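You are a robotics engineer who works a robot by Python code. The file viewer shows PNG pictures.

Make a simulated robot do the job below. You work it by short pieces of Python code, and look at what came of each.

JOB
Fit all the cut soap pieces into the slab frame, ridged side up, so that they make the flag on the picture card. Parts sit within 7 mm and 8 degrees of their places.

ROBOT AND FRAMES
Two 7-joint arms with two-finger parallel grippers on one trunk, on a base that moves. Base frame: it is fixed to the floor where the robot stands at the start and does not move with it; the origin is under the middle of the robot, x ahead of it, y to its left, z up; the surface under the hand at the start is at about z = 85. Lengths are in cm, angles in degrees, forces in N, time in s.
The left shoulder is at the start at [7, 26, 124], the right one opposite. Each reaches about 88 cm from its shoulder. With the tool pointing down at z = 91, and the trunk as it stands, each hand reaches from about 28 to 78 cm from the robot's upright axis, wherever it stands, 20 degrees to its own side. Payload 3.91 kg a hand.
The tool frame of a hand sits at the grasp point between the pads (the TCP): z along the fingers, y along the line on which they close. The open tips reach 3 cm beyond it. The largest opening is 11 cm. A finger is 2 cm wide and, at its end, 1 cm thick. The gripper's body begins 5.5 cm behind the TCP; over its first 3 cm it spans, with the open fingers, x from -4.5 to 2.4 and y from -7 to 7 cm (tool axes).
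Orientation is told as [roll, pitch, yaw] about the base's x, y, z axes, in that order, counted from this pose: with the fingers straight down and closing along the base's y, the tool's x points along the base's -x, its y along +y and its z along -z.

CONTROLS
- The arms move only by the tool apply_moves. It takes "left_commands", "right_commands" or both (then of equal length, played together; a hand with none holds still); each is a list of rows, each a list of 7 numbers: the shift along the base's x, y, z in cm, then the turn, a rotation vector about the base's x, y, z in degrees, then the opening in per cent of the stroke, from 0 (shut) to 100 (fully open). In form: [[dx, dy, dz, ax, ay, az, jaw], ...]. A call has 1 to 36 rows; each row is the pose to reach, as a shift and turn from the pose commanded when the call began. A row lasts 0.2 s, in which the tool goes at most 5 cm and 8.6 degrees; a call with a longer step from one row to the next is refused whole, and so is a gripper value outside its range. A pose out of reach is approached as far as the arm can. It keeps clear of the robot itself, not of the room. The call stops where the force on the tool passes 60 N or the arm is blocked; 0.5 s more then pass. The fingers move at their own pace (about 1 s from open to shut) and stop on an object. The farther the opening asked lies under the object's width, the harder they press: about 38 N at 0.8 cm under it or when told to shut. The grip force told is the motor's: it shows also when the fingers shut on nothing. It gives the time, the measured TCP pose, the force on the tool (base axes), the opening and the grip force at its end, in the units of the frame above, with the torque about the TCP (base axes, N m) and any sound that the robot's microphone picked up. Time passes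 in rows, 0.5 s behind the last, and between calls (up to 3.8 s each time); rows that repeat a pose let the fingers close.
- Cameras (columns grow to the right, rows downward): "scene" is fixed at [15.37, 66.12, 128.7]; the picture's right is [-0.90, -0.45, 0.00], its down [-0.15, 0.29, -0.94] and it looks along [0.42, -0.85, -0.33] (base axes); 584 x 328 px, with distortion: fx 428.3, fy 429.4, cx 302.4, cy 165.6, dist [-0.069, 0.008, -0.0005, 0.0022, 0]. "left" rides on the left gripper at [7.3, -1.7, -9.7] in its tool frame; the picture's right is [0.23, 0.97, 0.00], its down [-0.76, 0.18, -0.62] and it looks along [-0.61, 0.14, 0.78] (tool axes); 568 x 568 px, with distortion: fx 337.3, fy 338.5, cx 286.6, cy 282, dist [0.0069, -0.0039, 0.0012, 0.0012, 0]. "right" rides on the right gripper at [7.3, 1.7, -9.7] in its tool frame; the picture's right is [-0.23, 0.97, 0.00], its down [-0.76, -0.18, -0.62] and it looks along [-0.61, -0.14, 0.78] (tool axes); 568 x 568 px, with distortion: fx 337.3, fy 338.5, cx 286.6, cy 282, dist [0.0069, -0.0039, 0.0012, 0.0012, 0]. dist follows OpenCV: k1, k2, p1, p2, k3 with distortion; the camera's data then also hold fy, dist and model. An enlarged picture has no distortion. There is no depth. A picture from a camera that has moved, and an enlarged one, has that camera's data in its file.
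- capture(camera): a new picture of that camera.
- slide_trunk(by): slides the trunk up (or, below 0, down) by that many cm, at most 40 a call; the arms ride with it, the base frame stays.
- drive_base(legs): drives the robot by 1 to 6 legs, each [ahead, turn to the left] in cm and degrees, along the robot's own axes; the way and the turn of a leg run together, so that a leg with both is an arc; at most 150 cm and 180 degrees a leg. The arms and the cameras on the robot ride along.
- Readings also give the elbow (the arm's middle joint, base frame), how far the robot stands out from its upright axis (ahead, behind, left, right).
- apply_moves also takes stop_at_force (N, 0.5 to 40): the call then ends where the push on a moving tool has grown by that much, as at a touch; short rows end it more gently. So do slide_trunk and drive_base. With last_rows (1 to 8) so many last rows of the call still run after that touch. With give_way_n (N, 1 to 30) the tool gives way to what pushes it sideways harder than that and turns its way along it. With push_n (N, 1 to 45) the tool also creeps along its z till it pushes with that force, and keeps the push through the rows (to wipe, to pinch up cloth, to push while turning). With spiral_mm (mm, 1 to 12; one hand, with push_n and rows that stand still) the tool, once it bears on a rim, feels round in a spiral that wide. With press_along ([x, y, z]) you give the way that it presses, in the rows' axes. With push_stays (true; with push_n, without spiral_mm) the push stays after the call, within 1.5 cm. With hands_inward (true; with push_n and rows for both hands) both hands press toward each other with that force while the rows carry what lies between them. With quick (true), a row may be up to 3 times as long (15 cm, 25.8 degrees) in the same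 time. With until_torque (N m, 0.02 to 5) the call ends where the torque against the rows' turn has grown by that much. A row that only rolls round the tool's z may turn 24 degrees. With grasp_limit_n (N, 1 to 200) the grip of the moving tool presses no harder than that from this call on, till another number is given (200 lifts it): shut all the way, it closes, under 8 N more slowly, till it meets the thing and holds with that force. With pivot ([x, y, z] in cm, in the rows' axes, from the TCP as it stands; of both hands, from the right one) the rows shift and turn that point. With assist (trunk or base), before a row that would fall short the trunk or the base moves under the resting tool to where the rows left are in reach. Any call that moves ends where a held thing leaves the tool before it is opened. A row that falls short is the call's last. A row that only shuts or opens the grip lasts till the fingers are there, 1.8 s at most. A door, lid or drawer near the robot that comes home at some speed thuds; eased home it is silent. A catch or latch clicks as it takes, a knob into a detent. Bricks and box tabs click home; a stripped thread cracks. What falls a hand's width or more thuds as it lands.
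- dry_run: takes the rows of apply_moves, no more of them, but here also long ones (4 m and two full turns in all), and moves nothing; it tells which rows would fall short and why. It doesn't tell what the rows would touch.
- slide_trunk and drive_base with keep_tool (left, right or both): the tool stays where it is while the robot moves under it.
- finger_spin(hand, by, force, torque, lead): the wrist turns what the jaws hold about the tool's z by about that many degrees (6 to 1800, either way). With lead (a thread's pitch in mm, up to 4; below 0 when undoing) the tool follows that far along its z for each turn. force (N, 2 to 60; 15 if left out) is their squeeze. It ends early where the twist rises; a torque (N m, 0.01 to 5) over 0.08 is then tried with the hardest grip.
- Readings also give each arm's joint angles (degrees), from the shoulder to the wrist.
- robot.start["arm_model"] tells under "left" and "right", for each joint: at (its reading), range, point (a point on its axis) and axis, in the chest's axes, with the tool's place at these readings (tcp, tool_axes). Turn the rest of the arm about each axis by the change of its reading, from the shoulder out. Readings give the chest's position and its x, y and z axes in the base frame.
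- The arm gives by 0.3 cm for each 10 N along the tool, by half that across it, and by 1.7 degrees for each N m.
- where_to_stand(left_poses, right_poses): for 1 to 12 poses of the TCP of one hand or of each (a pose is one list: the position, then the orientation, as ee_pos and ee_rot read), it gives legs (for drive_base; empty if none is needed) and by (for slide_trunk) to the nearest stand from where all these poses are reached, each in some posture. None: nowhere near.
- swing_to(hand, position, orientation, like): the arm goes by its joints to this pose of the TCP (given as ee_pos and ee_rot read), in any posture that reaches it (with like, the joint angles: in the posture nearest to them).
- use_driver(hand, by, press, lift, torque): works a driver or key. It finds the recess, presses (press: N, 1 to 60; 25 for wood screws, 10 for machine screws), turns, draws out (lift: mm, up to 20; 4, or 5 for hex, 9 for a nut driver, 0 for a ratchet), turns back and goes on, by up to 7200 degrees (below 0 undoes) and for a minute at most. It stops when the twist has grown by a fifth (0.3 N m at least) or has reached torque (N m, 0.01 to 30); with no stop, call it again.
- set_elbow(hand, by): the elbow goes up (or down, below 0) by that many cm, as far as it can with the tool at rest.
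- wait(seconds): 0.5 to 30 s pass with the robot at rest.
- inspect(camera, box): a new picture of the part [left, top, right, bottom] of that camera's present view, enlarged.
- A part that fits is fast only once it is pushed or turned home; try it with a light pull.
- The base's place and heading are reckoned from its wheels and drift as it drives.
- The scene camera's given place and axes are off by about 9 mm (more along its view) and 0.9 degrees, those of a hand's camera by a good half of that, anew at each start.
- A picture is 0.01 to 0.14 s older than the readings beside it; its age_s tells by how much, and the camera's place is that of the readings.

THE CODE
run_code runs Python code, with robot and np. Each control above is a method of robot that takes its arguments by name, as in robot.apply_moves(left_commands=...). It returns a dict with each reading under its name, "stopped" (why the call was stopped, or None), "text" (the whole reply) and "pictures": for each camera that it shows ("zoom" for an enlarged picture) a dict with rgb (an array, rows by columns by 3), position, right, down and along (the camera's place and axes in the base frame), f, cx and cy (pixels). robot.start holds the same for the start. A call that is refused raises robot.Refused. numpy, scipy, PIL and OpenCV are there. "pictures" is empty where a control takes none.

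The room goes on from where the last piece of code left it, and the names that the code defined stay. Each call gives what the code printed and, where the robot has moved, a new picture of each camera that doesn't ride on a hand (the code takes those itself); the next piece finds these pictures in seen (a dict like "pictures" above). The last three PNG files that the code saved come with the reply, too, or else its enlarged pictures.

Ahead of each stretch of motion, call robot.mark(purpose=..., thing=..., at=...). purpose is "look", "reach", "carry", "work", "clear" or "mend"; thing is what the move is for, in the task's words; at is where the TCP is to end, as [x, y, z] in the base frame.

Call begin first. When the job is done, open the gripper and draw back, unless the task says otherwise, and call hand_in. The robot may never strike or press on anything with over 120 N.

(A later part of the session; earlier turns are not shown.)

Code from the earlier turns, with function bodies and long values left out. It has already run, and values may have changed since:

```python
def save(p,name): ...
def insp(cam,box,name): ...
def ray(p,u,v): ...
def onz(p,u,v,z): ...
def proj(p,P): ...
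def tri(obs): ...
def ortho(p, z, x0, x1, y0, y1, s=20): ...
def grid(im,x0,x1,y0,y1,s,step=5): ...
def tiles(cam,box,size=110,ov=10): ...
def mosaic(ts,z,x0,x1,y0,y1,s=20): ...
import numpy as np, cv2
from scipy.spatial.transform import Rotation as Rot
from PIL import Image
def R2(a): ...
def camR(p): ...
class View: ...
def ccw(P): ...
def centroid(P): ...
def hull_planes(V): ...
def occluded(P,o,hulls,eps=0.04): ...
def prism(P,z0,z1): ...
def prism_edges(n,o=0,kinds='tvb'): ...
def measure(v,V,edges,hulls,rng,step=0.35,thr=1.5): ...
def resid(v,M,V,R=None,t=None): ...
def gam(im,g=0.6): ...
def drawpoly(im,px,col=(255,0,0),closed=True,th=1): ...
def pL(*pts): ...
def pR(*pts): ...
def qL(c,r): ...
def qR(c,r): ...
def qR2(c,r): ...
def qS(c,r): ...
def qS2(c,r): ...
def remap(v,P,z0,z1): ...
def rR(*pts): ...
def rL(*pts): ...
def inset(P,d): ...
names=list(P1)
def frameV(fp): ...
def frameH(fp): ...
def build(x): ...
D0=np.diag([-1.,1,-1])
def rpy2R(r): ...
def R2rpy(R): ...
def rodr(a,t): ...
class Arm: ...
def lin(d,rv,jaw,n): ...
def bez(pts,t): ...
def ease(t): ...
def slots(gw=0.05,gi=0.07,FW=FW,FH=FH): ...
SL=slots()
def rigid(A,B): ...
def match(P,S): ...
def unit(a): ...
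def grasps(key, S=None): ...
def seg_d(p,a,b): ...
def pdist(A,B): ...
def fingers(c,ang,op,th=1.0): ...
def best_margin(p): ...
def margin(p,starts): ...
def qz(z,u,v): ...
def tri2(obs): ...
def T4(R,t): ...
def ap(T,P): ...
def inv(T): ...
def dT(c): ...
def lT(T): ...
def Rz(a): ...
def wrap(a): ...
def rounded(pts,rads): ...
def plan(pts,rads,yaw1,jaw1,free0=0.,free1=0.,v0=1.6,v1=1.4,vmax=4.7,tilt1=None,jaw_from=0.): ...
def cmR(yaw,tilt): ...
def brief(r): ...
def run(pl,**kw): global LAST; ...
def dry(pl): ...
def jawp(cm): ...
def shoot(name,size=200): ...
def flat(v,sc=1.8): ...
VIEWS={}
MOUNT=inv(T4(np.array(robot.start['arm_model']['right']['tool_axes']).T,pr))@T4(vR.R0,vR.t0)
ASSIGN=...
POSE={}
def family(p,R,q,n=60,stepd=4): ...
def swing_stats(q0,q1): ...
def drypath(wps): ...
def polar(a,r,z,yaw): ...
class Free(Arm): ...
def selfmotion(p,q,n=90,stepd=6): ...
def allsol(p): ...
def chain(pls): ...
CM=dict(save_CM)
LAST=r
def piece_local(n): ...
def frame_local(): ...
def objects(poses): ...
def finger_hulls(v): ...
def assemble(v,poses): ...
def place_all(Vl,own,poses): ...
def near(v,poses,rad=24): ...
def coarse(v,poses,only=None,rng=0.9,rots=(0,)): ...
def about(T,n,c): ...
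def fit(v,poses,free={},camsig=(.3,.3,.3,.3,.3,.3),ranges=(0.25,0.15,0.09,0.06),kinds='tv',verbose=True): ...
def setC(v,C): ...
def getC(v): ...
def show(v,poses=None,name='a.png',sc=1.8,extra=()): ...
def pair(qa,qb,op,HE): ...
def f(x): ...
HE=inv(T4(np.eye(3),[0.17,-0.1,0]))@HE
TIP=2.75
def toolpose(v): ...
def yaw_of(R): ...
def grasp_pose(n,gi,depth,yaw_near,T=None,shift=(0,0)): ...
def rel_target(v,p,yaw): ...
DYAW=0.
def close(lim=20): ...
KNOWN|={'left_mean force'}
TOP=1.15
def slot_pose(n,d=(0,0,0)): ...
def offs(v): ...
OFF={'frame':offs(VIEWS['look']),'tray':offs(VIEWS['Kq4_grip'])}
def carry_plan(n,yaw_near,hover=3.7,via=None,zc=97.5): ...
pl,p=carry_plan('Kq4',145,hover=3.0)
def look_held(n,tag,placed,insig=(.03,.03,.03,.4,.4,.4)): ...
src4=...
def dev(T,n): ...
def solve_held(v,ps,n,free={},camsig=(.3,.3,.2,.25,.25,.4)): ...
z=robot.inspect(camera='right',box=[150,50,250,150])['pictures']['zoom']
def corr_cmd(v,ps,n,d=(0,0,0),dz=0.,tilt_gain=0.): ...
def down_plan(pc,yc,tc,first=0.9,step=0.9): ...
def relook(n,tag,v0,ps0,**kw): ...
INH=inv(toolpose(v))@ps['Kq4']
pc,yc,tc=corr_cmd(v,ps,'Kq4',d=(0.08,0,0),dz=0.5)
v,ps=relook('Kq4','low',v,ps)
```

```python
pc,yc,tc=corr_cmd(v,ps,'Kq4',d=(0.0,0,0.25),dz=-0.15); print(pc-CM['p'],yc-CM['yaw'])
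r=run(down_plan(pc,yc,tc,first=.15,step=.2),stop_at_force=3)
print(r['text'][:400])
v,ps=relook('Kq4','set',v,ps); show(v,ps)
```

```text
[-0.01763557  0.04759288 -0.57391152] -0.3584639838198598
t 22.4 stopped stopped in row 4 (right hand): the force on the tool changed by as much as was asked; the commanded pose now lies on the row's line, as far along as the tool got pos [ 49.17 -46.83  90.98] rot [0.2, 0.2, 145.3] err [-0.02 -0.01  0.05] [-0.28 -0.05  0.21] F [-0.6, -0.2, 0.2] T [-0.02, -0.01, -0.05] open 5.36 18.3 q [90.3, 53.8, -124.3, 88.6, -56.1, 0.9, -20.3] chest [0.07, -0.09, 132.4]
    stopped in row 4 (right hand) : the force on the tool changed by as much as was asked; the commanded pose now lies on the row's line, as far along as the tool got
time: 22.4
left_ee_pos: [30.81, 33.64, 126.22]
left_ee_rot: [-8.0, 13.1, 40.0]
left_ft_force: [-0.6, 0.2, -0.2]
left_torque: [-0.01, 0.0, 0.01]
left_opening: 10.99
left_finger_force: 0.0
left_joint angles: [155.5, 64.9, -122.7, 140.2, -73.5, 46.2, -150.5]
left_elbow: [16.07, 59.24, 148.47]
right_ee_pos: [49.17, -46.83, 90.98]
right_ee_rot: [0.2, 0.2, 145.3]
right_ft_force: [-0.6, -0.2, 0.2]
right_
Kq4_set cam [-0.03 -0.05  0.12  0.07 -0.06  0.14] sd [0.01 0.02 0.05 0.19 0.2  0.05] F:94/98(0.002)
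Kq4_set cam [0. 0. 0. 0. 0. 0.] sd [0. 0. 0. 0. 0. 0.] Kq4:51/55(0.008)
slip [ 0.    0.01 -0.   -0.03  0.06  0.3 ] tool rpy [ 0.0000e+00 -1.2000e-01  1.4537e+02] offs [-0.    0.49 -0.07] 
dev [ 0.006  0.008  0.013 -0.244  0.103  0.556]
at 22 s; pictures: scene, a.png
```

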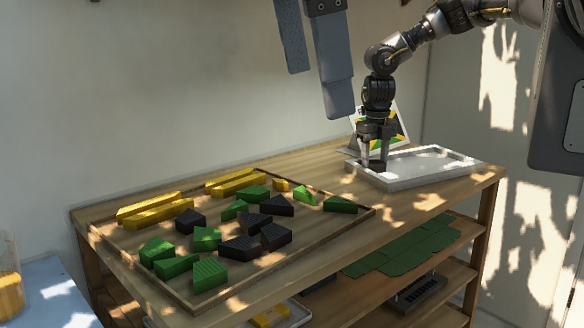

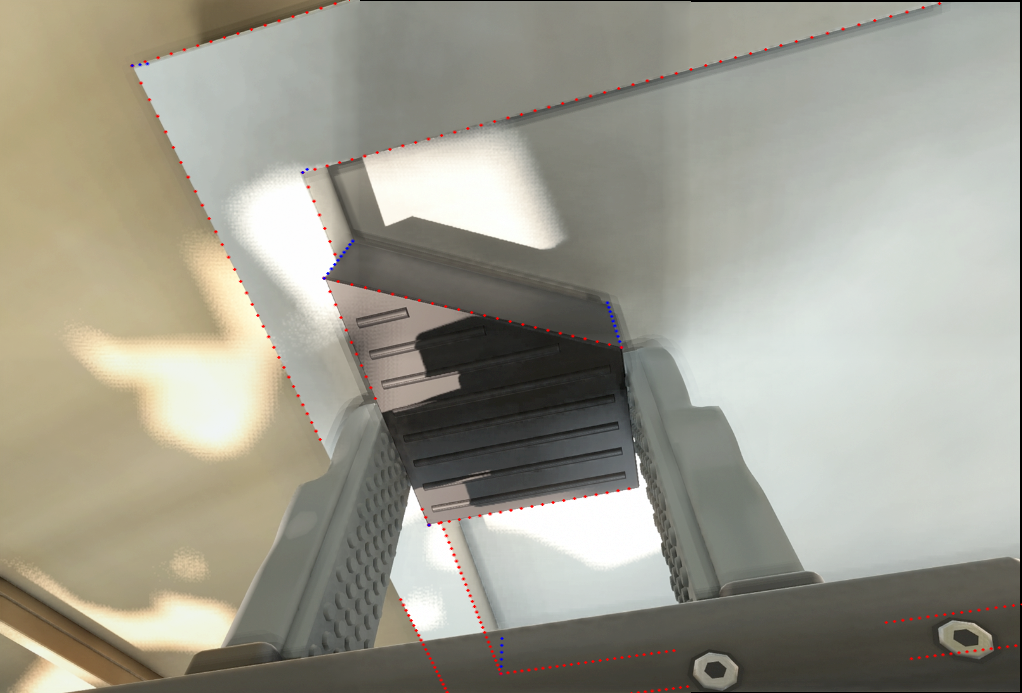

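```python
CM['p'][:2]=pc[:2]; CM['yaw']=yc
def run(pl,**kw):
    global LAST
    r=robot.apply_moves(right_commands=pl['rows'],**kw); LAST=r; p0=CM['p'].copy()
    CM.update(p=pl['p'].copy(),yaw=pl['yaw'],jaw=pl['jaw'],tilt=np.array(pl['tilt'],float)); brief(r)
    if r['stopped']:
        m=np.array(r['right_ee_pos'])
        if np.linalg.norm(m[:2]-CM['p'][:2])<0.4: CM['p'][2]=m[2]
        else: CM['p']=m; CM['yaw']+=wrap(r['right_ee_rot'][2]-CM['yaw'])
    return r
def release(n,v0,ps0,extra=1.0):
    j=jawp(LAST['right_opening']+extra)
    robot.mark(purpose='clear',thing=THING(n),at=[float(a) for a in CM['p']+[0,0,6]])
    run(dict(rows=[[0,0,0,0,0,0,j]],p=CM['p'].copy(),yaw=CM['yaw'],jaw=j,tilt=CM['tilt']))
    v=shoot(n+'_free'); setC(v,getC(v0)); ps=dict(ps0); d=dev(ps[n],n); ps[n]=slot_pose(n,(d[0],d[1],d[5]))
    fr={k:(.03,.03,0,0,0,.3) for k in ps if k not in ('F',n)}
    D,sc=coarse(v,ps,only=[n],rng=0.4,rots=(-2,0,2)); ps[n]=D@ps[n]; fr[n]=(.2,.2,0.01,0,0,2)
    ps,inf=fit(v,ps,free=fr,camsig=(.05,.05,.04,.1,.1,.15),ranges=(.15,.09,.06))
    for k in fr:
        if k==n or inf[k][2]>25: POSE[k]=ps[k]; print('  ',k,'dev',dev(ps[k],k).round(3),inf[k][2])
    if n not in PLACED: PLACED.append(n)
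    OFF['frame']=offs(v); return v,ps
def THING(n): return {'Kq':'black trapezoid','Kt':'black triangle','Gq':'green trapezoid','Gt':'green triangle','Y':'yellow bar','YD':'yellow diamond'}[n.rstrip('1234')]+' soap piece'
PLACED=[]
def tray_left(): return {k:POSE[k] for k in names if k not in PLACED}
def reach_plan(n,gi,yaw_near,depth=0.85,margin=1.3,via=None,hover=4.5,zc=97.0):
    p,y,w=grasp_pose(n,gi,depth,yaw_near-DYAW); p=Rz(DYAW)@p+OFF['tray']; ph=p+[0,0,hover]; zc=max(zc,ph[2]+1.5)
    pts=[np.r_[CM['p'][:2],zc]]+([np.r_[w_,zc] for w_ in via] if via is not None else [])+[np.r_[ph[:2],zc],ph]
    rads=[(max(zc-CM['p'][2]-1.8,0.5),7)]+[(14,14)]*(len(pts)-3)+[(8,zc-ph[2])]
    return plan(pts,rads,y+DYAW,jawp(w+margin),free0=2.6,free1=1.0,v0=1.5,v1=1.3,jaw_from=3.0),p
def look_pick(n,tag='pre',rng=0.7):
    v=shoot(n+'_'+tag); Tt=T4(Rz(-DYAW)@v.read[:3,:3],Rz(-DYAW)@(CM['p']-OFF['tray'])); setC(v,Tt@HE)
    ps=near(v,tray_left()); D,sc=coarse(v,ps,rng=rng); setC(v,inv(D)@getC(v))
    ps,inf=fit(v,ps,free={n:(.1,.1,0,0,0,1)},camsig=(.3,.3,.2,.2,.2,.4)); POSE[n]=ps[n]; OFF['tray']=offs(v)
    print('piece',inf[n][0].round(2),inf[n][2],'offs',offs(v).round(2),'rpy',R2rpy(toolpose(v)[:3,:3]).round(2)); return v,ps
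v,ps=release('Kq4',v,ps); show(v,ps,'b.png')
pl,p=reach_plan('Kq3',0,75)
if dry(pl):
    robot.mark(purpose='reach',thing=THING('Kq3'),at=[float(a) for a in p])
    run(pl); v,ps=look_pick('Kq3'); show(v,ps)
```

```text
t 22.9 stopped None pos [ 49.13 -46.79  91.08] rot [0.2, 0.2, 145.3] err [-0.06  0.03  0.1 ] [-0.28 -0.05  0.21] F [1.0, 0.2, 0.2] T [-0.03, 0.02, -0.03] open 6.34 0.2 q [90.3, 53.8, -124.2, 88.8, -56.1, 0.7, -20.1] chest [0.09, -0.08, 132.4]
    right_mean force : [-0.4, -0.19, -0.08]
Kq4_free cam [-0.03  0.1  -0.    0.04  0.   -0.01] sd [0.01 0.01 0.02 0.09 0.08 0.04] F:96/98(0.002) Kq4:68/76(0.008)
   Kq4 dev [ 0.002 -0.014  0.002  0.     0.     0.503] 75
t 26.4 stopped None pos [54.82 -0.24 94.62] rot [0.0, 0.1, 75.3] err [-0.09 -0.1  -0.  ] [-0.1   0.03 -0.11] F [0.2, -0.3, 1.1] T [-0.03, -0.01, 0.0] open 6.76 0.1 q [88.2, -5.4, -113.7, 67.9, -67.4, 6.9, 89.9] chest [-0.01, 0.05, 132.41]
Kq3_pre cam [-0.08 -0.05  0.1   0.09 -0.06 -0.15] sd [0.01 0.01 0.01 0.05 0.03 0.04] Gq3:19/19(0.012) Gt2:36/45(0.005) Kq1:38/50(0.007) Kq2:61/72(0.005) Kq3:75/77(0.005) Kt1:67/67(0.005) Kt2:6/22(0.027)
piece [-0.02  0.03  0.    0.    0.    0.  ] 76 offs [ 0.05  0.2  -0.04] rpy [-4.000e-02 -0.000e+00  7.515e+01]
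at 26 s; pictures: scene, b.png, a.png
```

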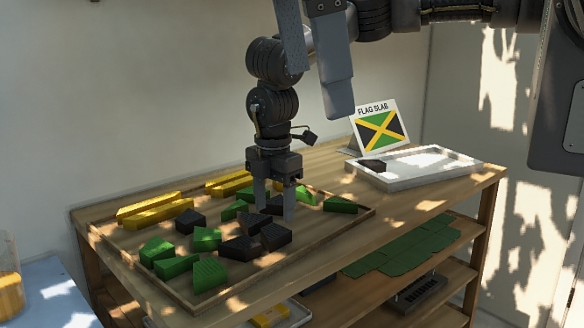

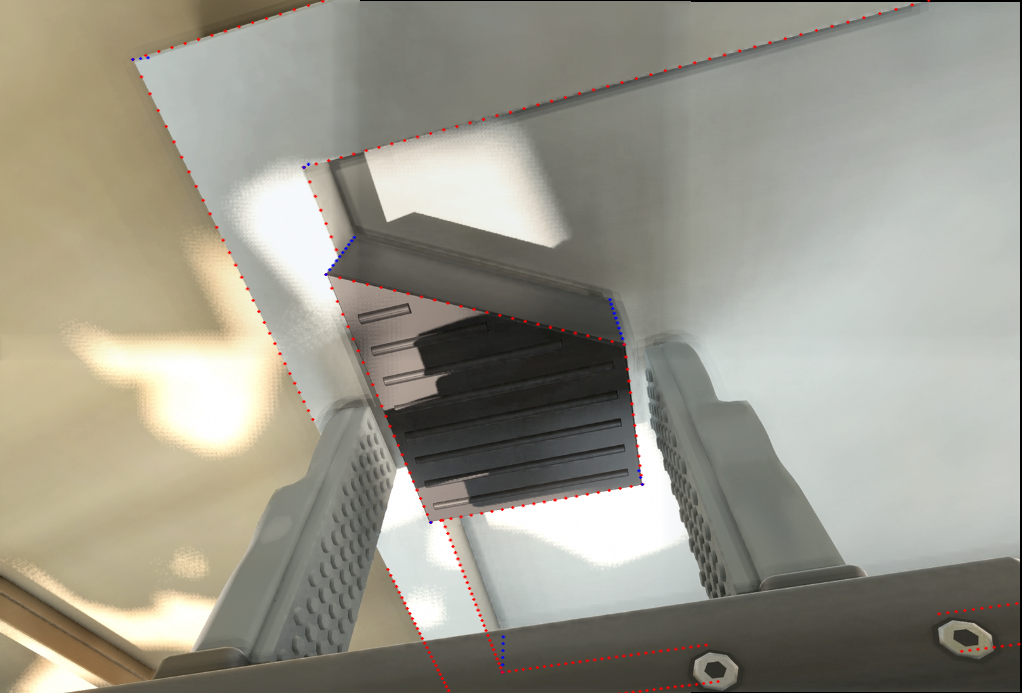

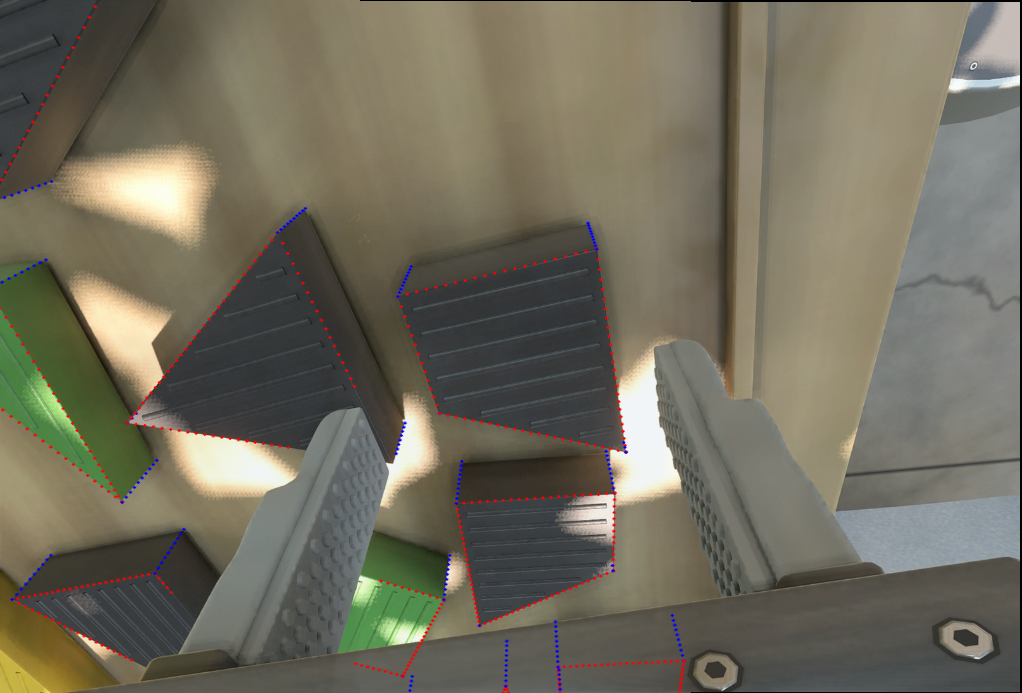

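```python
def grasp(n,gi,v0,depth=0.85,lim=20,shift=(0,0)):
    global INH
    p,y,w=grasp_pose(n,gi,depth,yaw_of(toolpose(v0)[:3,:3]),shift=shift); pc,yc=rel_target(v0,p,y)
    d=pc-CM['p']; assert np.linalg.norm(d[:2])<1.2 and 2<-d[2]<8, d
    rows=[[float(a) for a in (d[0]*u,d[1]*u,d[2]*t,0,0,(yc-CM['yaw'])*u,CM['jaw'])] for t,u in ((.25,.8),(.55,1),(.82,1),(1,1),(1,1))]
    rows.append(rows[-1][:6]+[0.])
    run(dict(rows=rows,p=pc,yaw=yc,jaw=0.,tilt=CM['tilt']),grasp_limit_n=lim)
    v=shoot(n+'_grip'); setC(v,T4(Rz(y)@D0,p)@HE); ps=near(v,tray_left())
    D,sc=coarse(v,ps,only=[k for k in ps if k!=n],rng=0.3)
    if sc>0.7: setC(v,inv(D)@getC(v))
    D,sc=coarse(v,ps,only=[n],rng=0.4,rots=(-4,-2,0,2,4)); ps[n]=D@ps[n]
    ps,inf=fit(v,ps,free={n:(.2,.2,0.01,0.15,0.15,2)},camsig=(.15,.15,.1,.2,.2,.3),ranges=(.15,.09,.06))
    INH=inv(toolpose(v))@ps[n]; L=piece_local(n)
    print('moved',dev2(ps[n],POSE[n],n),'depth %.2f'%(TIP-ap(INH,np.r_[grasps(ASSIGN[n])[gi][0],0])[0,2]),'in hand',ap(INH,L[:len(L)//2]).round(2).tolist())
    return v,ps
def dev2(T,T0,n):
    m=np.r_[centroid(ccw(SL[ASSIGN[n]])),0]; return np.r_[ap(T,m)[0]-ap(T0,m)[0],Rot.from_matrix(T[:3,:3]@T0[:3,:3].T).as_rotvec(degrees=True)].round(2)
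def carry(n,yaw_near,hover,via=None,zc=97.5):
    global INH
    pl,p=carry_plan(n,yaw_near,hover=hover,via=via,zc=zc)
    assert dry(pl)
    robot.mark(purpose='carry',thing=THING(n),at=[float(a) for a in p])
    run(pl); v,ps=look_held(n,'hover',list(PLACED)); ps=solve_held(v,ps,n); OFF['frame']=offs(v)
    return v,ps
n='Kq3'; v,ps=grasp(n,0,v); show(v,ps,'b.png')
assert abs(LAST['right_opening']-5.38)<0.15
v,ps=carry(n,145,3.0,via=[(46,-40)]); show(v,ps)
```

```text
t 28.7 stopped None pos [54.75 -0.12 90.26] rot [-0.1, 0.1, 75.7] err [-0.16 -0.    0.24] [-0.12 -0.07  0.04] F [0.1, 0.2, 0.2] T [0.02, -0.06, 0.0] open 5.33 17.3 q [83.2, -7.4, -116.4, 61.6, -64.4, 5.7, 86.2] chest [-0.02, 0.04, 132.41]
    right_mean force : [0.34, -0.03, 0.12]
Kq3_grip cam [ 0.03 -0.   -0.02  0.01 -0.04  0.3 ] sd [0.01 0.01 0.02 0.14 0.08 0.07] Gt2:5/11(0.028) Kq1:3/6(0.025) Kq2:31/31(0.007) Kq3:56/57(0.009) Kt1:54/59(0.005)
moved [ 0.06 -0.02 -0.   -0.03  0.02  0.13] depth 0.87 in hand [[-1.32, -2.74, 1.88], [-4.05, 2.67, 1.88], [2.36, 2.69, 1.87], [2.38, -2.73, 1.88]]
t 33.2 stopped None pos [ 30.07 -66.12  93.81] rot [-0.1, 0.0, 145.3] err [ 0.02  0.08 -0.01] [ 0.08 -0.06  0.03] F [-0.5, -0.4, -0.7] T [0.02, 0.04, -0.04] open 5.33 17.4 q [97.3, 91.0, -123.6, 92.5, -63.8, -1.2, -54.0] chest [0.09, -0.05, 132.55]
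Kq3_hover cam [ 0.05 -0.07  0.03  0.22  0.17 -0.16] sd [0.06 0.02 0.1  0.17 0.18 0.11] F:129/147(0.004)
Kq3_hover cam [0. 0. 0. 0. 0. 0.] sd [0. 0. 0. 0. 0. 0.] Kq3:55/56(0.003)
slip [ 0.01 -0.01  0.    0.2   0.22  0.04] tool rpy [ -0.19  -0.27 145.14] offs [ 0.09  0.52 -0.1 ] 
dev [ 0.12   0.037  3.035 -0.509  0.171 -0.085]
at 33 s; pictures: scene, b.png, a.png
```

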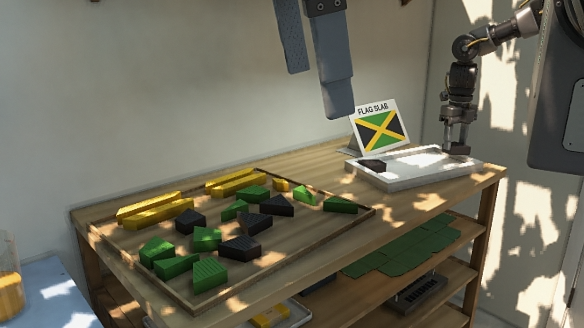

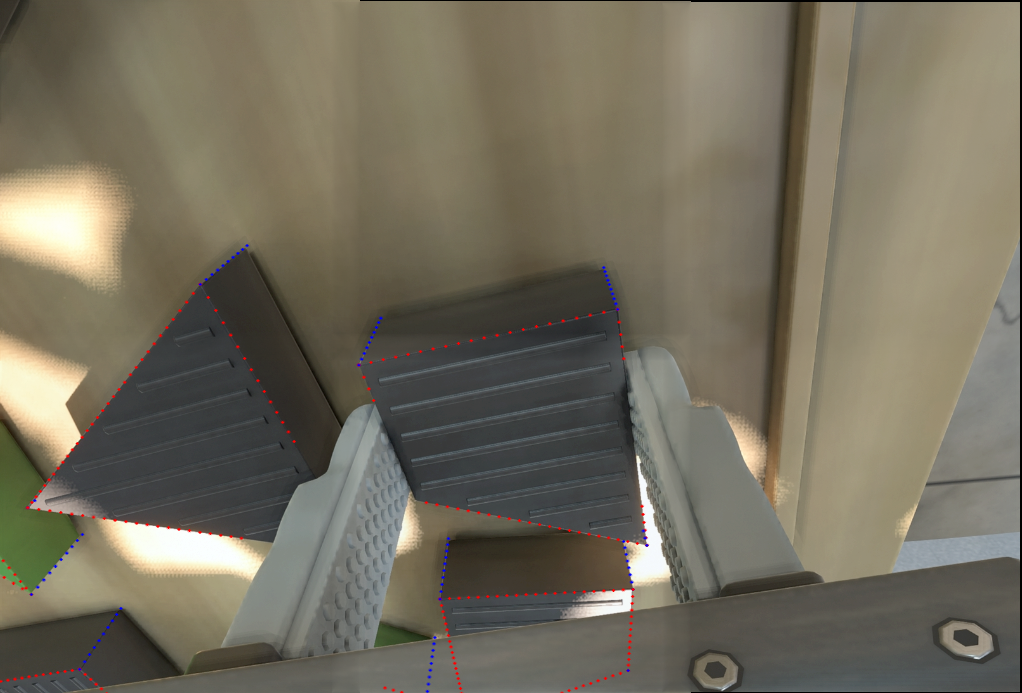

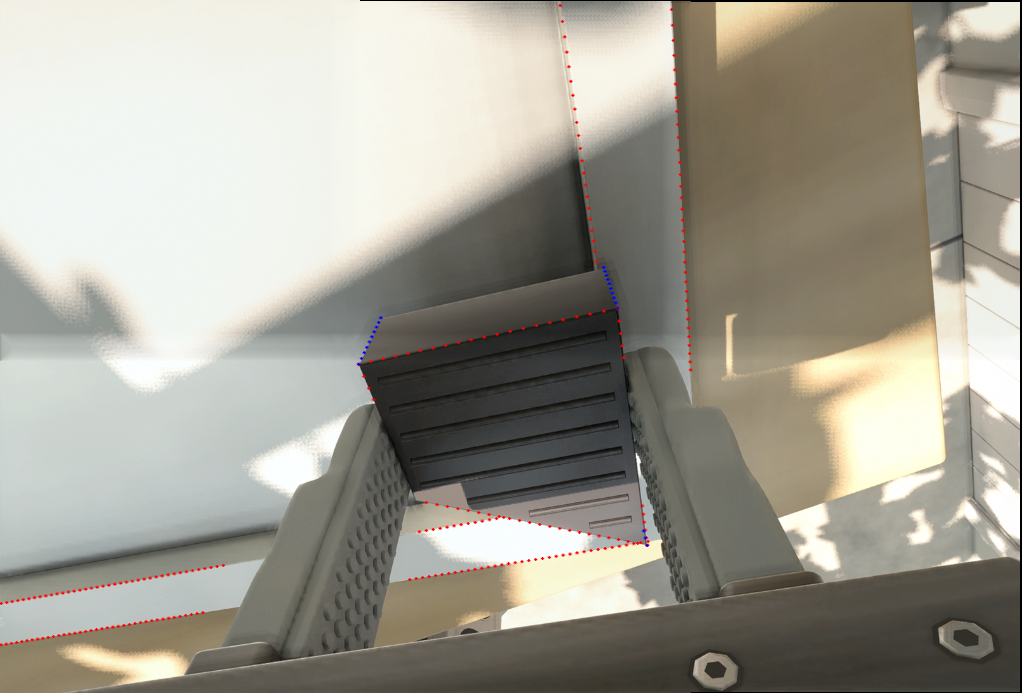

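```python
def readpose(v): return v.C0@inv(MOUNT)
for k,w in VIEWS.items():
    Tt=toolpose(w); Tr=readpose(w)
    print(k.ljust(10),(Tr[:3,3]-Tt[:3,3]).round(2),Rot.from_matrix(Tr[:3,:3]@Tt[:3,:3].T).as_rotvec(degrees=True).round(2),'read-ee',(Tr[:3,3]-w.read[:3,3]).round(2),'read-cmd',(Tr[:3,3]-w.cmd[:3,3]).round(2),round(yaw_of(Tt[:3,:3])))
```

```text
look       [ 0.2   0.66 -0.07] [-0.25 -0.26 -0.02] read-ee [ 0.09 -0.01  0.03] read-cmd [ 0.01 -0.02 -0.06] 65
Kq4_pre    [-0.08  0.14  0.12] [-0.    0.09 -0.07] read-ee [-0.04 -0.07  0.  ] read-cmd [-0.08  0.04 -0.13] 106
Kq4_at     [-0.18  0.19  0.1 ] [-0.22 -0.24 -0.3 ] read-ee [-0.1   0.11 -0.04] read-cmd [-0.19  0.02 -0.03] 106
Kq4_grip   [-0.04  0.22  0.04] [-0.32 -0.22 -0.24] read-ee [ 0.02  0.13 -0.08] read-cmd [-0.07  0.02 -0.03] 106
Kq4_hover  [-0.13  0.35  0.07] [-0.03 -0.02 -0.09] read-ee [-0.09 -0.06 -0.  ] read-cmd [-0.21 -0.14  0.1 ] 145
Kq4_low    [-0.14  0.26  0.01] [-0.04 -0.01 -0.07] read-ee [-0.03 -0.16 -0.04] read-cmd [-0.16 -0.23 -0.03] 145
Kq4_set    [-0.1   0.53  0.05] [-0.07 -0.13 -0.16] read-ee [-0.1   0.04  0.12] read-cmd [-0.1   0.04  0.12] 145
Kq4_free   [-0.14  0.48  0.05] [-0.12 -0.18 -0.16] read-ee [-0.13  0.04  0.02] read-cmd [-0.19  0.07  0.12] 145
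Kq3_pre    [-0.14  0.12 -0.04] [ 0.03 -0.09 -0.04] read-ee [-0.1   0.02  0.01] read-cmd [-0.19 -0.08  0.  ] 75
Kq3_grip   [-0.1   0.16 -0.06] [-0.1  -0.07 -0.05] read-ee [ 0.09  0.12 -0.29] read-cmd [-0.07  0.12 -0.05] 76
Kq3_hover  [-0.04  0.58 -0.01] [-0.15 -0.13  0.09] read-ee [-0.15 -0.02  0.1 ] read-cmd [-0.13  0.05  0.09] 145
at 33 s; pictures: none, as the robot has not moved
```

```python
ZOFF=0.02; TILTOFF=np.array([-.11,-.11,-.08])
def prior(v,xy):
    Tr=readpose(v); Rm=Rot.from_matrix([Tr[:3,:3],v.read[:3,:3]]).mean().as_matrix()
    z=(0.65*Tr[2,3]+0.35*v.read[2,3])-ZOFF
    return T4(Rot.from_rotvec(-TILTOFF,degrees=True).as_matrix()@Rz(-DYAW)@Rm,np.r_[xy[:2],z])
CS=(.3,.3,.06,.1,.1,.3)
def look_held(n,tag,placed,rng=0.7,xy=None):
    v=shoot(n+'_'+tag)
    Tt=prior(v,Rz(-DYAW)@(CM['p']-OFF['frame']) if xy is None else xy); setC(v,Tt@HE)
    ps=near(v,{k:POSE[k] for k in ['F']+placed}); st=list(ps); ps[n]=Tt@INH
    D,sc=coarse(v,ps,only=st,rng=rng); setC(v,inv(D)@getC(v)); ps[n]=toolpose(v)@INH
    return v,ps
def solve_held(v,ps,n,camsig=CS):
    free={k:(.015,.015,0,0,0,.15) for k in ps if k not in ('F',n)}
    ps,inf=fit(v,ps,free=free,camsig=camsig,skip=(n,)); ps[n]=toolpose(v)@INH
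    ps,i2=fit(v,ps,free={n:(.1,.1,.02,.2,.2,1)},camsig=(0,)*6,only=(n,),ranges=(.15,.08,.05),verbose=False)
    Tt=toolpose(v); print('slip',i2[n][0].round(2),i2[n][2],'tool rpy',R2rpy(Tt[:3,:3]).round(2),'offs',offs(v).round(2),'\ndev',dev(ps[n],n).round(3))
    OFF['frame']=offs(v); return ps
def relook(n,tag):
    v,ps=look_held(n,tag,list(PLACED),rng=0.3); return v,solve_held(v,ps,n)
setC(v,prior(v,toolpose(v)[:3,3])@HE); ps=solve_held(v,ps,n)
pc,yc,tc=corr_cmd(v,ps,n,d=(-0.06,0,0),dz=0.4); print(pc-CM['p'],yc-CM['yaw'])
r=run(down_plan(pc,yc,tc,first=.5),stop_at_force=5)
v,ps=relook(n,'low'); show(v,ps)
```

```text
Kq3_hover cam [ 0.    0.01  0.07  0.02  0.05 -0.16] sd [0.03 0.02 0.04 0.07 0.09 0.06] F:145/148(0.004)
slip [ 0.01 -0.01  0.01  0.08  0.1   0.  ] 56 tool rpy [-1.4000e-01 -2.4000e-01  1.4519e+02] offs [ 0.09  0.51 -0.1 ] 
dev [ 0.114  0.038  3.043 -0.326  0.093 -0.079]
[ 0.07273414  0.15879065 -2.64344368] 0.07926061889349967
t 34.7 stopped None pos [ 30.05 -66.06  91.37] rot [-0.1, 0.0, 145.3] err [-0.08 -0.02  0.2 ] [ 0.08 -0.06 -0.05] F [0.8, -0.1, -0.6] T [0.02, 0.01, 0.0] open 5.33 17.7 q [93.1, 88.5, -126.3, 90.8, -56.8, -0.3, -53.0] chest [0.07, -0.07, 132.55]
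Kq3_low cam [-0.01  0.04  0.02 -0.07  0.05 -0.21] sd [0.04 0.02 0.04 0.09 0.09 0.08] F:87/89(0.003)
slip [ 0.02 -0.01  0.    0.06  0.05  0.07] 56 tool rpy [-5.0000e-02 -1.9000e-01  1.4511e+02] offs [ 0.15  0.52 -0.11] 
dev [-0.02  -0.033  0.406 -0.217  0.013 -0.091]
at 35 s; pictures: scene, a.png
```

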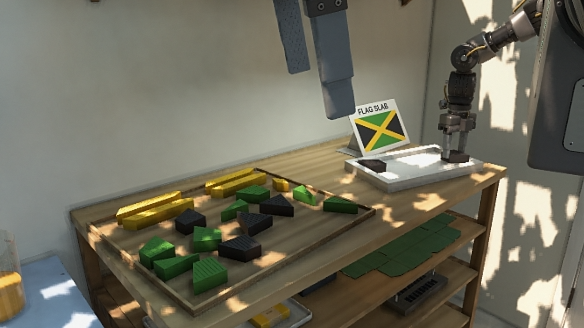

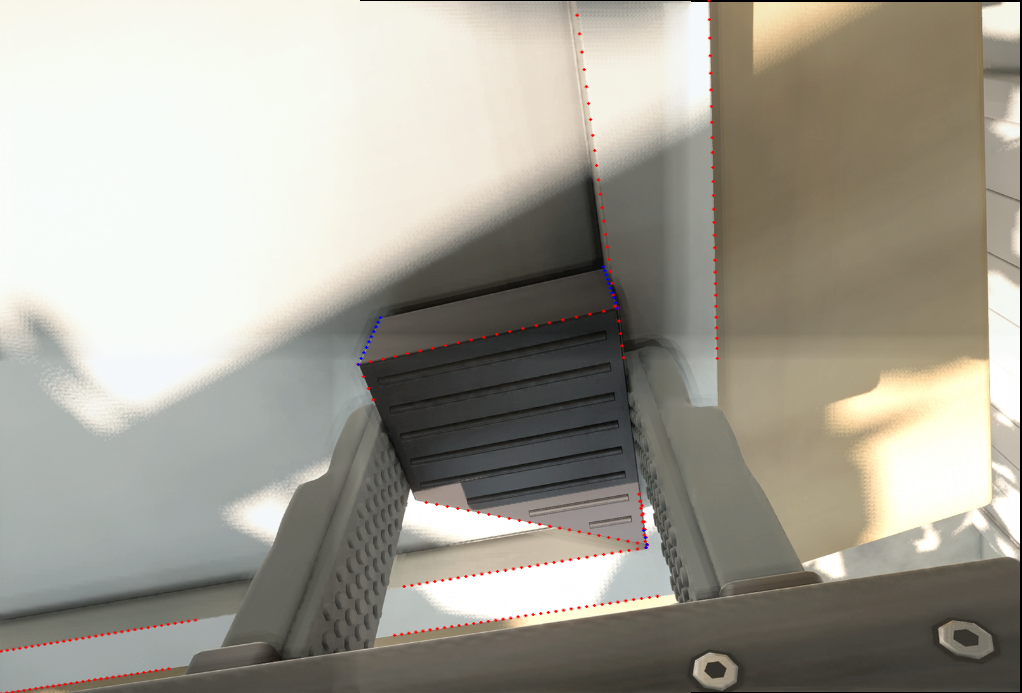

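```python
def setdown(n,v,ps,d=(0,0,0),gain=1.0):
    pc,yc,tc=corr_cmd(v,ps,n,d=d,dz=-0.2); pc[:2]=CM['p'][:2]+gain*(pc[:2]-CM['p'][:2])
    r=run(down_plan(pc,yc,tc,first=.15,step=.25),stop_at_force=3)
    v,ps=relook(n,'set'); return v,ps
v,ps=setdown(n,v,ps)
d=dev(ps[n],n); assert np.abs(d[:3]).max()<0.12
v,ps=release(n,v,ps); show(v,ps,'b.png')
def reach(n,gi,yaw_near,**kw):
    pl,p=reach_plan(n,gi,yaw_near,**kw); assert dry(pl)
    robot.mark(purpose='reach',thing=THING(n),at=[float(a) for a in p])
    run(pl); return look_pick(n)
n='Gt4'; v,ps=reach(n,0,16,via=[(44,-42)]); show(v,ps)
```

```text
t 36.0 stopped stopped in row 3 (right hand): the force on the tool changed by as much as was asked; the commanded pose now lies on the row's line, as far along as the tool got pos [ 30.06 -66.09  91.01] rot [-0.2, 0.0, 145.3] err [-0.08 -0.02  0.44] [ 0.16 -0.11 -0.14] F [0.0, 0.3, -0.5] T [0.0, 0.01, -0.02] open 5.33 17.4 q [92.5, 88.2, -126.5, 90.4, -56.0, 0.0, -53.1] chest [0.06, -0.09, 132.54]
    stopped in row 3 (right hand) : the force on the tool changed by as much as was asked; the commanded pose now lies on the row's line, as far along as the tool got
Kq3_set cam [-0.04  0.04 -0.01 -0.04  0.04 -0.26] sd [0.04 0.02 0.04 0.09 0.09 0.08] F:87/90(0.004)
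slip [ 0.02 -0.01  0.    0.06  0.07  0.07] 56 tool rpy [ -0.16  -0.28 145.1 ] offs [ 0.08  0.58 -0.  ] 
dev [ 0.006  0.085  0.132 -0.325  0.118 -0.108]
Traceback (most recent call last):
  File "code49", line 7, in <module>
    d=dev(ps[n],n); assert np.abs(d[:3]).max()<0.12
                           ^^^^^^^^^^^^^^^^^^^^^^^^
AssertionError
at 36 s; pictures: scene, 246_zoom.png, 247_zoom.png, 248_zoom.png
```

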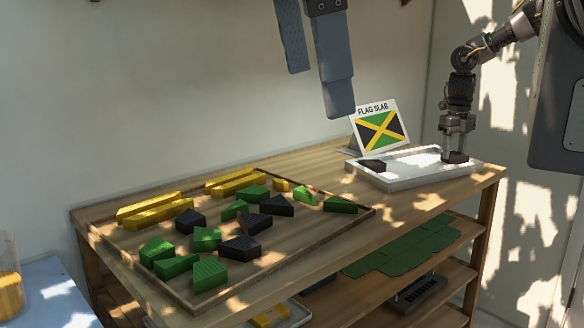

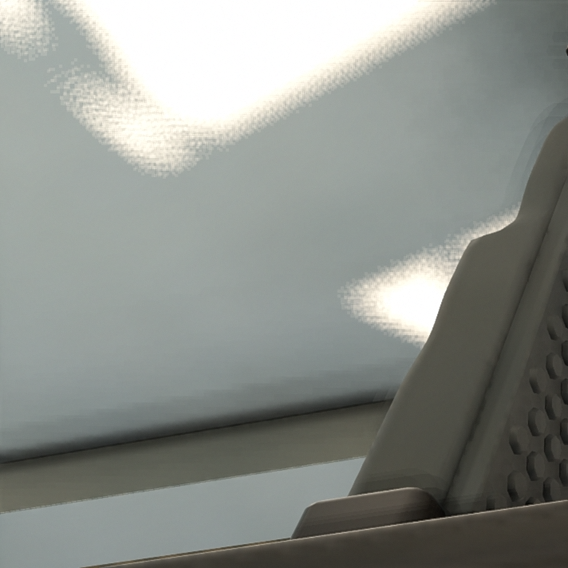

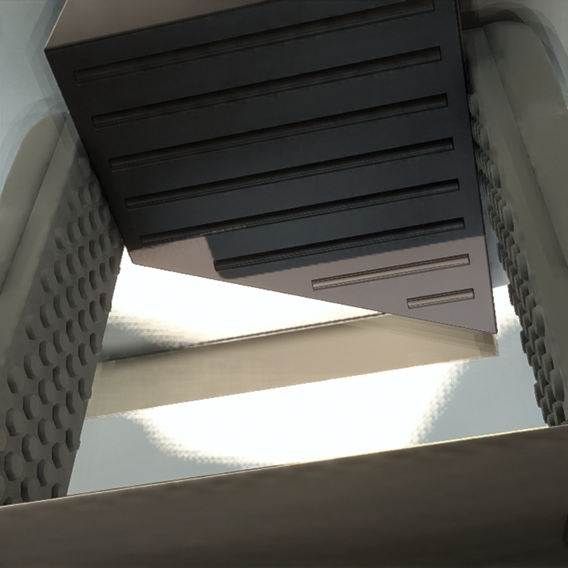

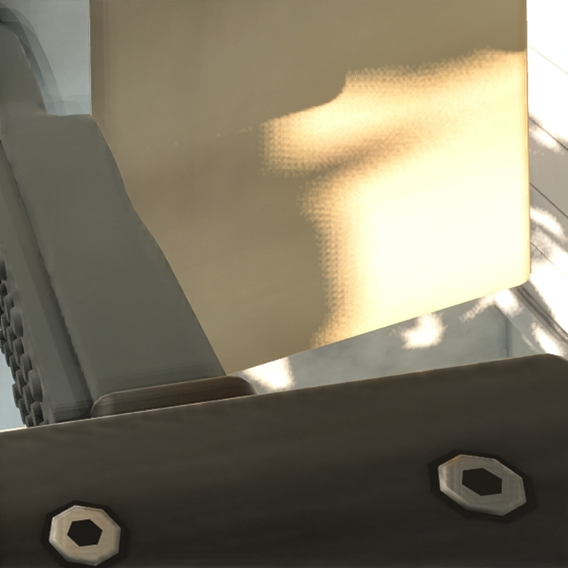

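```python
v,ps=release(n,v,ps); show(v,ps,'b.png')
def reach(n,gi,yaw_near,**kw):
    pl,p=reach_plan(n,gi,yaw_near,**kw); assert dry(pl)
    robot.mark(purpose='reach',thing=THING(n),at=[float(a) for a in p])
    run(pl); return look_pick(n)
assert np.abs(dev(POSE[n],n)[:2]).max()<0.15
n='Gt4'; v,ps=reach(n,0,16,via=[(44,-42)]); show(v,ps)
```

```text
t 36.5 stopped None pos [ 30.05 -66.1   91.01] rot [-0.2, 0.0, 145.3] err [-0.09 -0.03  0.  ] [ 0.16 -0.11 -0.14] F [0.2, -0.2, -0.5] T [-0.01, 0.0, 0.0] open 6.38 0.0 q [92.4, 88.2, -126.5, 90.4, -56.0, 0.0, -53.1] chest [0.05, -0.07, 132.55]
    right_mean force : [-0.1, -0.23, -0.41]
Kq3_free cam [-0.05  0.02 -0.02 -0.03 -0.02 -0.07] sd [0.02 0.01 0.02 0.08 0.08 0.06] F:103/112(0.005) Kq3:71/76(0.010)
   Kq3 dev [-0.012 -0.002  0.006  0.     0.    -0.037] 74
t 40.8 stopped None pos [ 50.8  -19.3   94.37] rot [-0.3, 0.0, 15.5] err [-0.09  0.11 -0.15] [-0.29 -0.08 -0.  ] F [-0.6, -0.1, 0.0] T [0.03, 0.0, 0.02] open 4.56 0.1 q [85.8, 25.5, -107.1, 97.1, -71.8, -6.3, 145.6] chest [0.06, -0.04, 132.24]
Gt4_pre cam [ 0.1   0.01 -0.25  0.06 -0.2   0.03] sd [0.04 0.03 0.04 0.17 0.16 0.11] Gt3:45/50(0.005) Gt4:53/69(0.005) Kt1:4/4(0.004) Kt2:6/6(0.021)
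piece [-0.01  0.02  0.    0.    0.   -0.09] 54 offs [0.1  0.09 0.21] rpy [-0.3  -0.21 15.53]
at 41 s; pictures: scene, b.png, a.png
```

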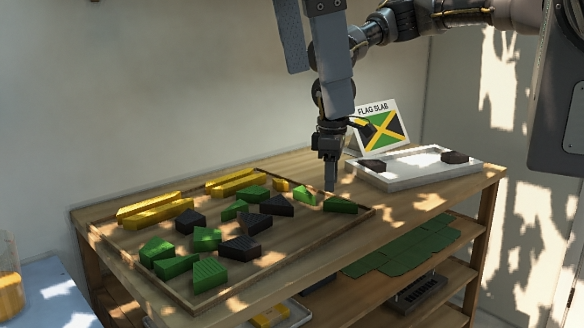

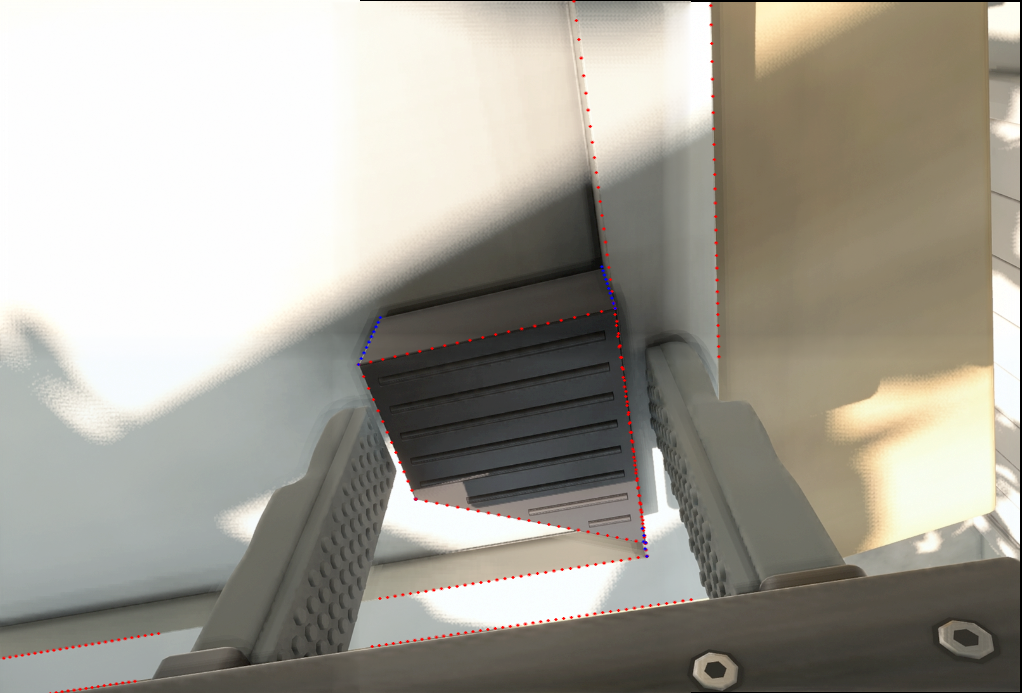

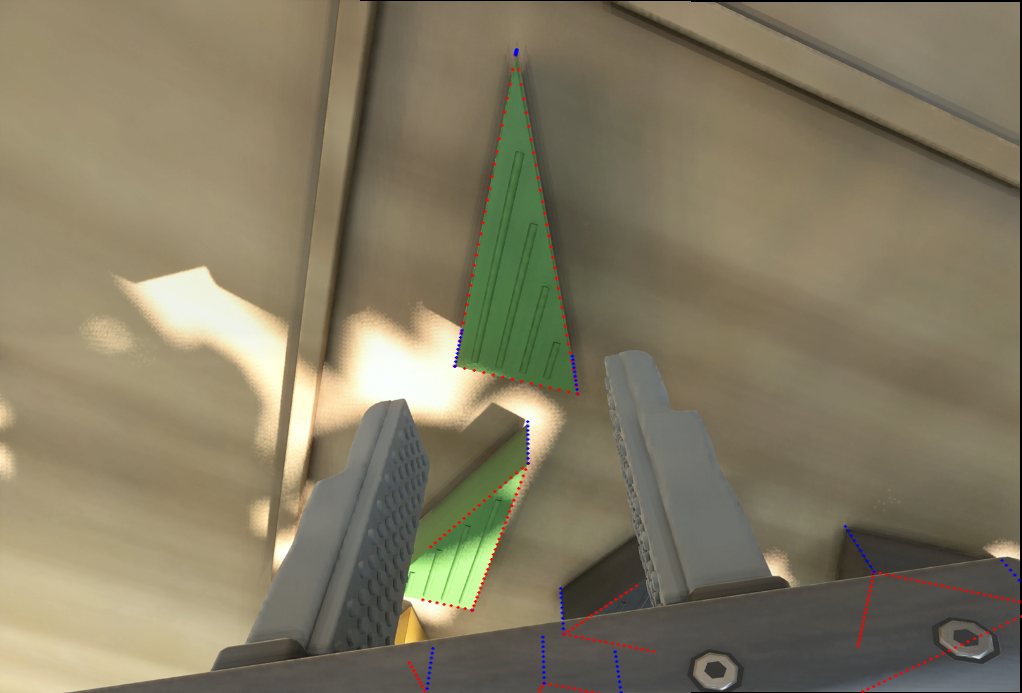

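```python
v,ps=grasp(n,0,v,depth=0.93); show(v,ps,'b.png')
```

```text
t 43.5 stopped None pos [ 50.92 -19.48  90.19] rot [-0.3, -0.1, 15.2] err [-0.01  0.02 -0.  ] [-0.26 -0.18 -0.19] F [-0.1, 0.3, 1.0] T [0.0, 0.01, 0.05] open 3.17 18.2 q [81.1, 24.5, -108.3, 92.3, -68.5, -9.3, 142.2] chest [0.06, 0.01, 132.24]
    right_mean force : [0.13, -0.02, 0.21]
Gt4_grip cam [ 0.21 -0.03 -0.13 -0.02 -0.03 -0.01] sd [0.04 0.03 0.03 0.19 0.2  0.23] Gt3:22/23(0.011) Gt4:50/50(0.003)
moved [-0.02 -0.02  0.    0.   -0.03  0.33] depth 1.06 in hand [[-1.45, 1.67, 1.69], [6.75, 1.62, 1.69], [0.17, -1.62, 1.69]]
at 44 s; pictures: scene, b.png
```

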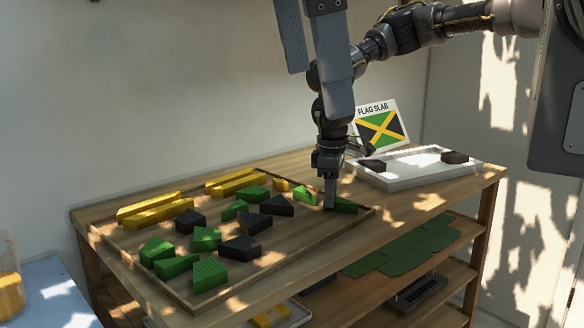

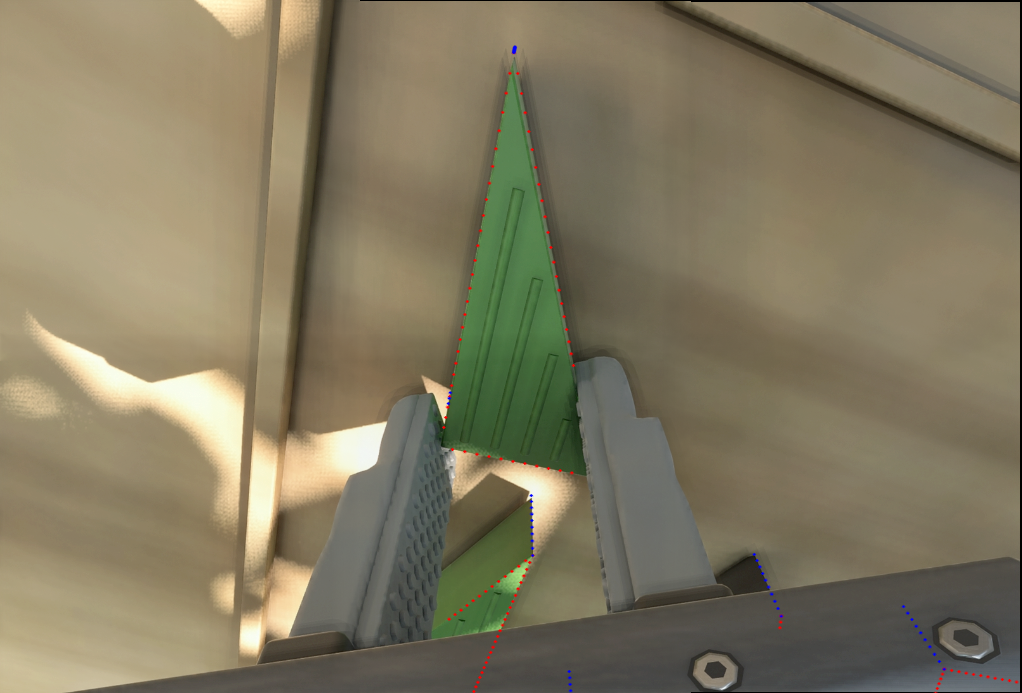

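```python
print(readpose(v)[:3,3],toolpose(v)[:3,3],readpose(VIEWS['Gt4_pre'])[:3,3],toolpose(VIEWS['Gt4_pre'])[:3,3])
def zoomshow(v,ps,box,name,ns=None):
    z=robot.inspect(camera='right',box=box)['pictures']['zoom']; im=gam(z['rgb'],.7).copy()
    for n_ in (ns or ps):
        if n_=='F':
            V=ap(ps[n_],frame_local()); E=prism_edges(4,0,'t')
        else: V=ap(ps[n_],piece_local(n_)); E=prism_edges(len(V)//2,0,'t')
        for a,b,c in E:
            t=np.linspace(0,1,int(np.linalg.norm(V[a]-V[b])/0.3)+2)[:,None]
            q,d=v.norm(V[a]*(1-t)+V[b]*t)
            for p in (q*z['f']+[z['cx'],z['cy']])[d>1]:
                if abs(p).max()<3000: cv2.circle(im,(int(p[0]*16),int(p[1]*16)),14,(255,0,0),-1,cv2.LINE_AA,4)
    return im
Image.fromarray(np.hstack([zoomshow(v,ps,[235,15,335,115],'',[n]),zoomshow(v,ps,[230,170,340,280],'',[n])])).save('a.png')
```

```text
[ 50.90989596 -19.32670972  90.14281713] [ 50.98580958 -19.57169785  89.85063053] [ 50.89097647 -19.18902938  94.44637773] [ 50.78845953 -19.49206118  94.30908896]
at 44 s; pictures: a.png
```

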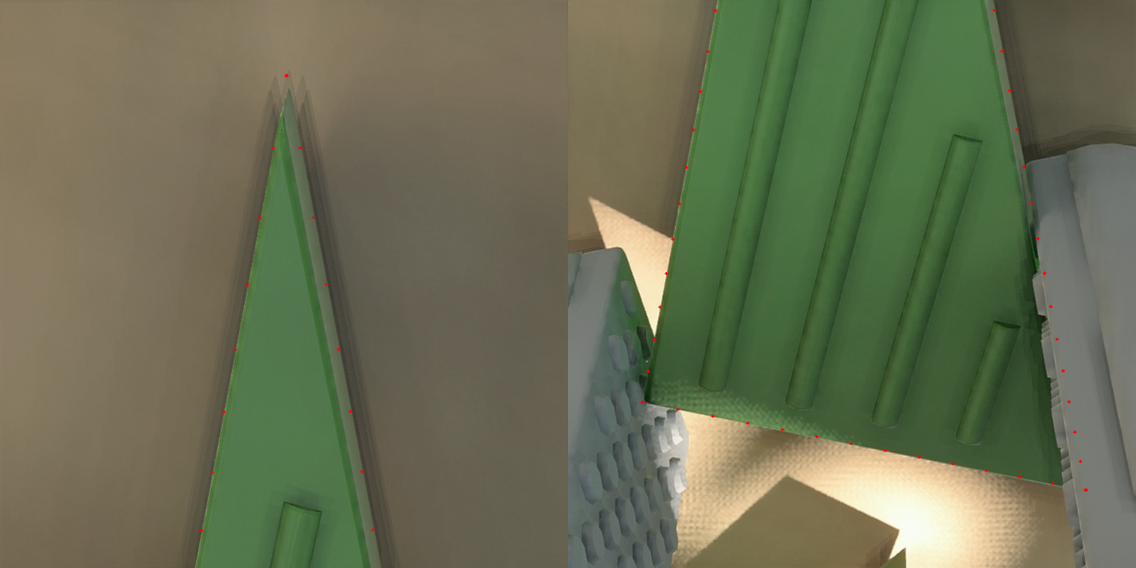

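```python
src4=src4.replace("        M=measure(v,place_all","        E=graze(v,place_all(Vl,own,poses),E,own)\n        M=measure(v,place_all").replace("1 if E[int(k)][2]=='t' else .6","1 if E[int(k)][2] in 'ts' else .6")
src4+=r'''
def graze(v,V,E,own,lim=0.28):
    out=[]
    for a,b,c in E:
        if c!='t': out.append((a,b,c)); continue
        isF=own[a]=='F'; m=4 if isF else (own==own[a]).sum()//2; inner=isF and a-np.argmax(own=='F')<8
        e=V[b]-V[a]; dn=V[a+m]-V[a]; N=np.cross(dn,e); N/=np.linalg.norm(N)
        if inner: N=-N
        off=(v.t-V[a])@N; h=np.linalg.norm(dn); H=abs((v.t-V[a])@dn/h); wid=off*h/(H+h)
        if 0<wid<lim:
            if not inner: out.append((a+m,b+m,'s'))
        else: out.append((a,b,c))
    return out
'''
exec(src4); open('fit.py','w').write(src4)
PS=(.3,.3,.06,.1,.1,.3)
def look_pick(n,tag='pre',rng=0.7):
    v=shoot(n+'_'+tag); setC(v,prior(v,Rz(-DYAW)@(CM['p']-OFF['tray']))@HE)
    ps=near(v,tray_left()); D,sc=coarse(v,ps,rng=rng); setC(v,inv(D)@getC(v))
    ps,inf=fit(v,ps,free={n:(.1,.1,0,0,0,1)},camsig=PS); POSE[n]=ps[n]; OFF['tray']=offs(v)
    print('piece',inf[n][0].round(2),inf[n][2],'offs',offs(v).round(2),'rpy',R2rpy(toolpose(v)[:3,:3]).round(2)); return v,ps
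def solve_grip(v,n,gi,p):
    global INH
    setC(v,prior(v,p)@HE); ps=near(v,tray_left())
    D,sc=coarse(v,ps,only=[k for k in ps if k!=n],rng=0.3)
    if sc>0.7: setC(v,inv(D)@getC(v))
    D,sc=coarse(v,ps,only=[n],rng=0.4,rots=(-4,-2,0,2,4)); ps[n]=D@ps[n]
    ps,inf=fit(v,ps,free={n:(.2,.2,0.01,0.1,0.1,2)},camsig=(.15,.15,.06,.1,.1,.2),ranges=(.15,.09,.06))
    INH=inv(toolpose(v))@ps[n]; L=piece_local(n)
    print('moved',dev2(ps[n],POSE[n],n),'depth %.2f'%(TIP-ap(INH,np.r_[grasps(ASSIGN[n])[gi][0],0])[0,2]),'in hand',ap(INH,L[:len(L)//2]).round(2).tolist())
    return ps
def grasp(n,gi,v0,depth=0.85,lim=20,shift=(0,0)):
    p,y,w=grasp_pose(n,gi,depth,yaw_of(toolpose(v0)[:3,:3]),shift=shift); pc,yc=rel_target(v0,p,y)
    d=pc-CM['p']; assert np.linalg.norm(d[:2])<1.2 and 2<-d[2]<8, d
    rows=[[float(a) for a in (d[0]*u,d[1]*u,d[2]*t,0,0,(yc-CM['yaw'])*u,CM['jaw'])] for t,u in ((.25,.8),(.55,1),(.82,1),(1,1),(1,1))]
    rows.append(rows[-1][:6]+[0.])
    run(dict(rows=rows,p=pc,yaw=yc,jaw=0.,tilt=CM['tilt']),grasp_limit_n=lim)
    v=shoot(n+'_grip'); return v,solve_grip(v,n,gi,p)
ps=solve_grip(v,n,0,toolpose(v)[:3,3])
Image.fromarray(np.hstack([zoomshow(v,ps,[235,15,335,115],'',[n]),zoomshow(v,ps,[230,170,340,280],'',[n])])).save('a.png')
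```

```text
Gt4_grip cam [ 0.03  0.05 -0.1  -0.04 -0.01 -0.01] sd [0.04 0.02 0.03 0.1  0.1  0.19] Gt3:22/24(0.004) Gt4:52/52(0.004)
moved [-0.06 -0.04  0.    0.04 -0.    0.13] depth 0.88 in hand [[-1.56, 1.61, 1.87], [6.64, 1.57, 1.86], [0.06, -1.67, 1.88]]
at 44 s; pictures: a.png
```

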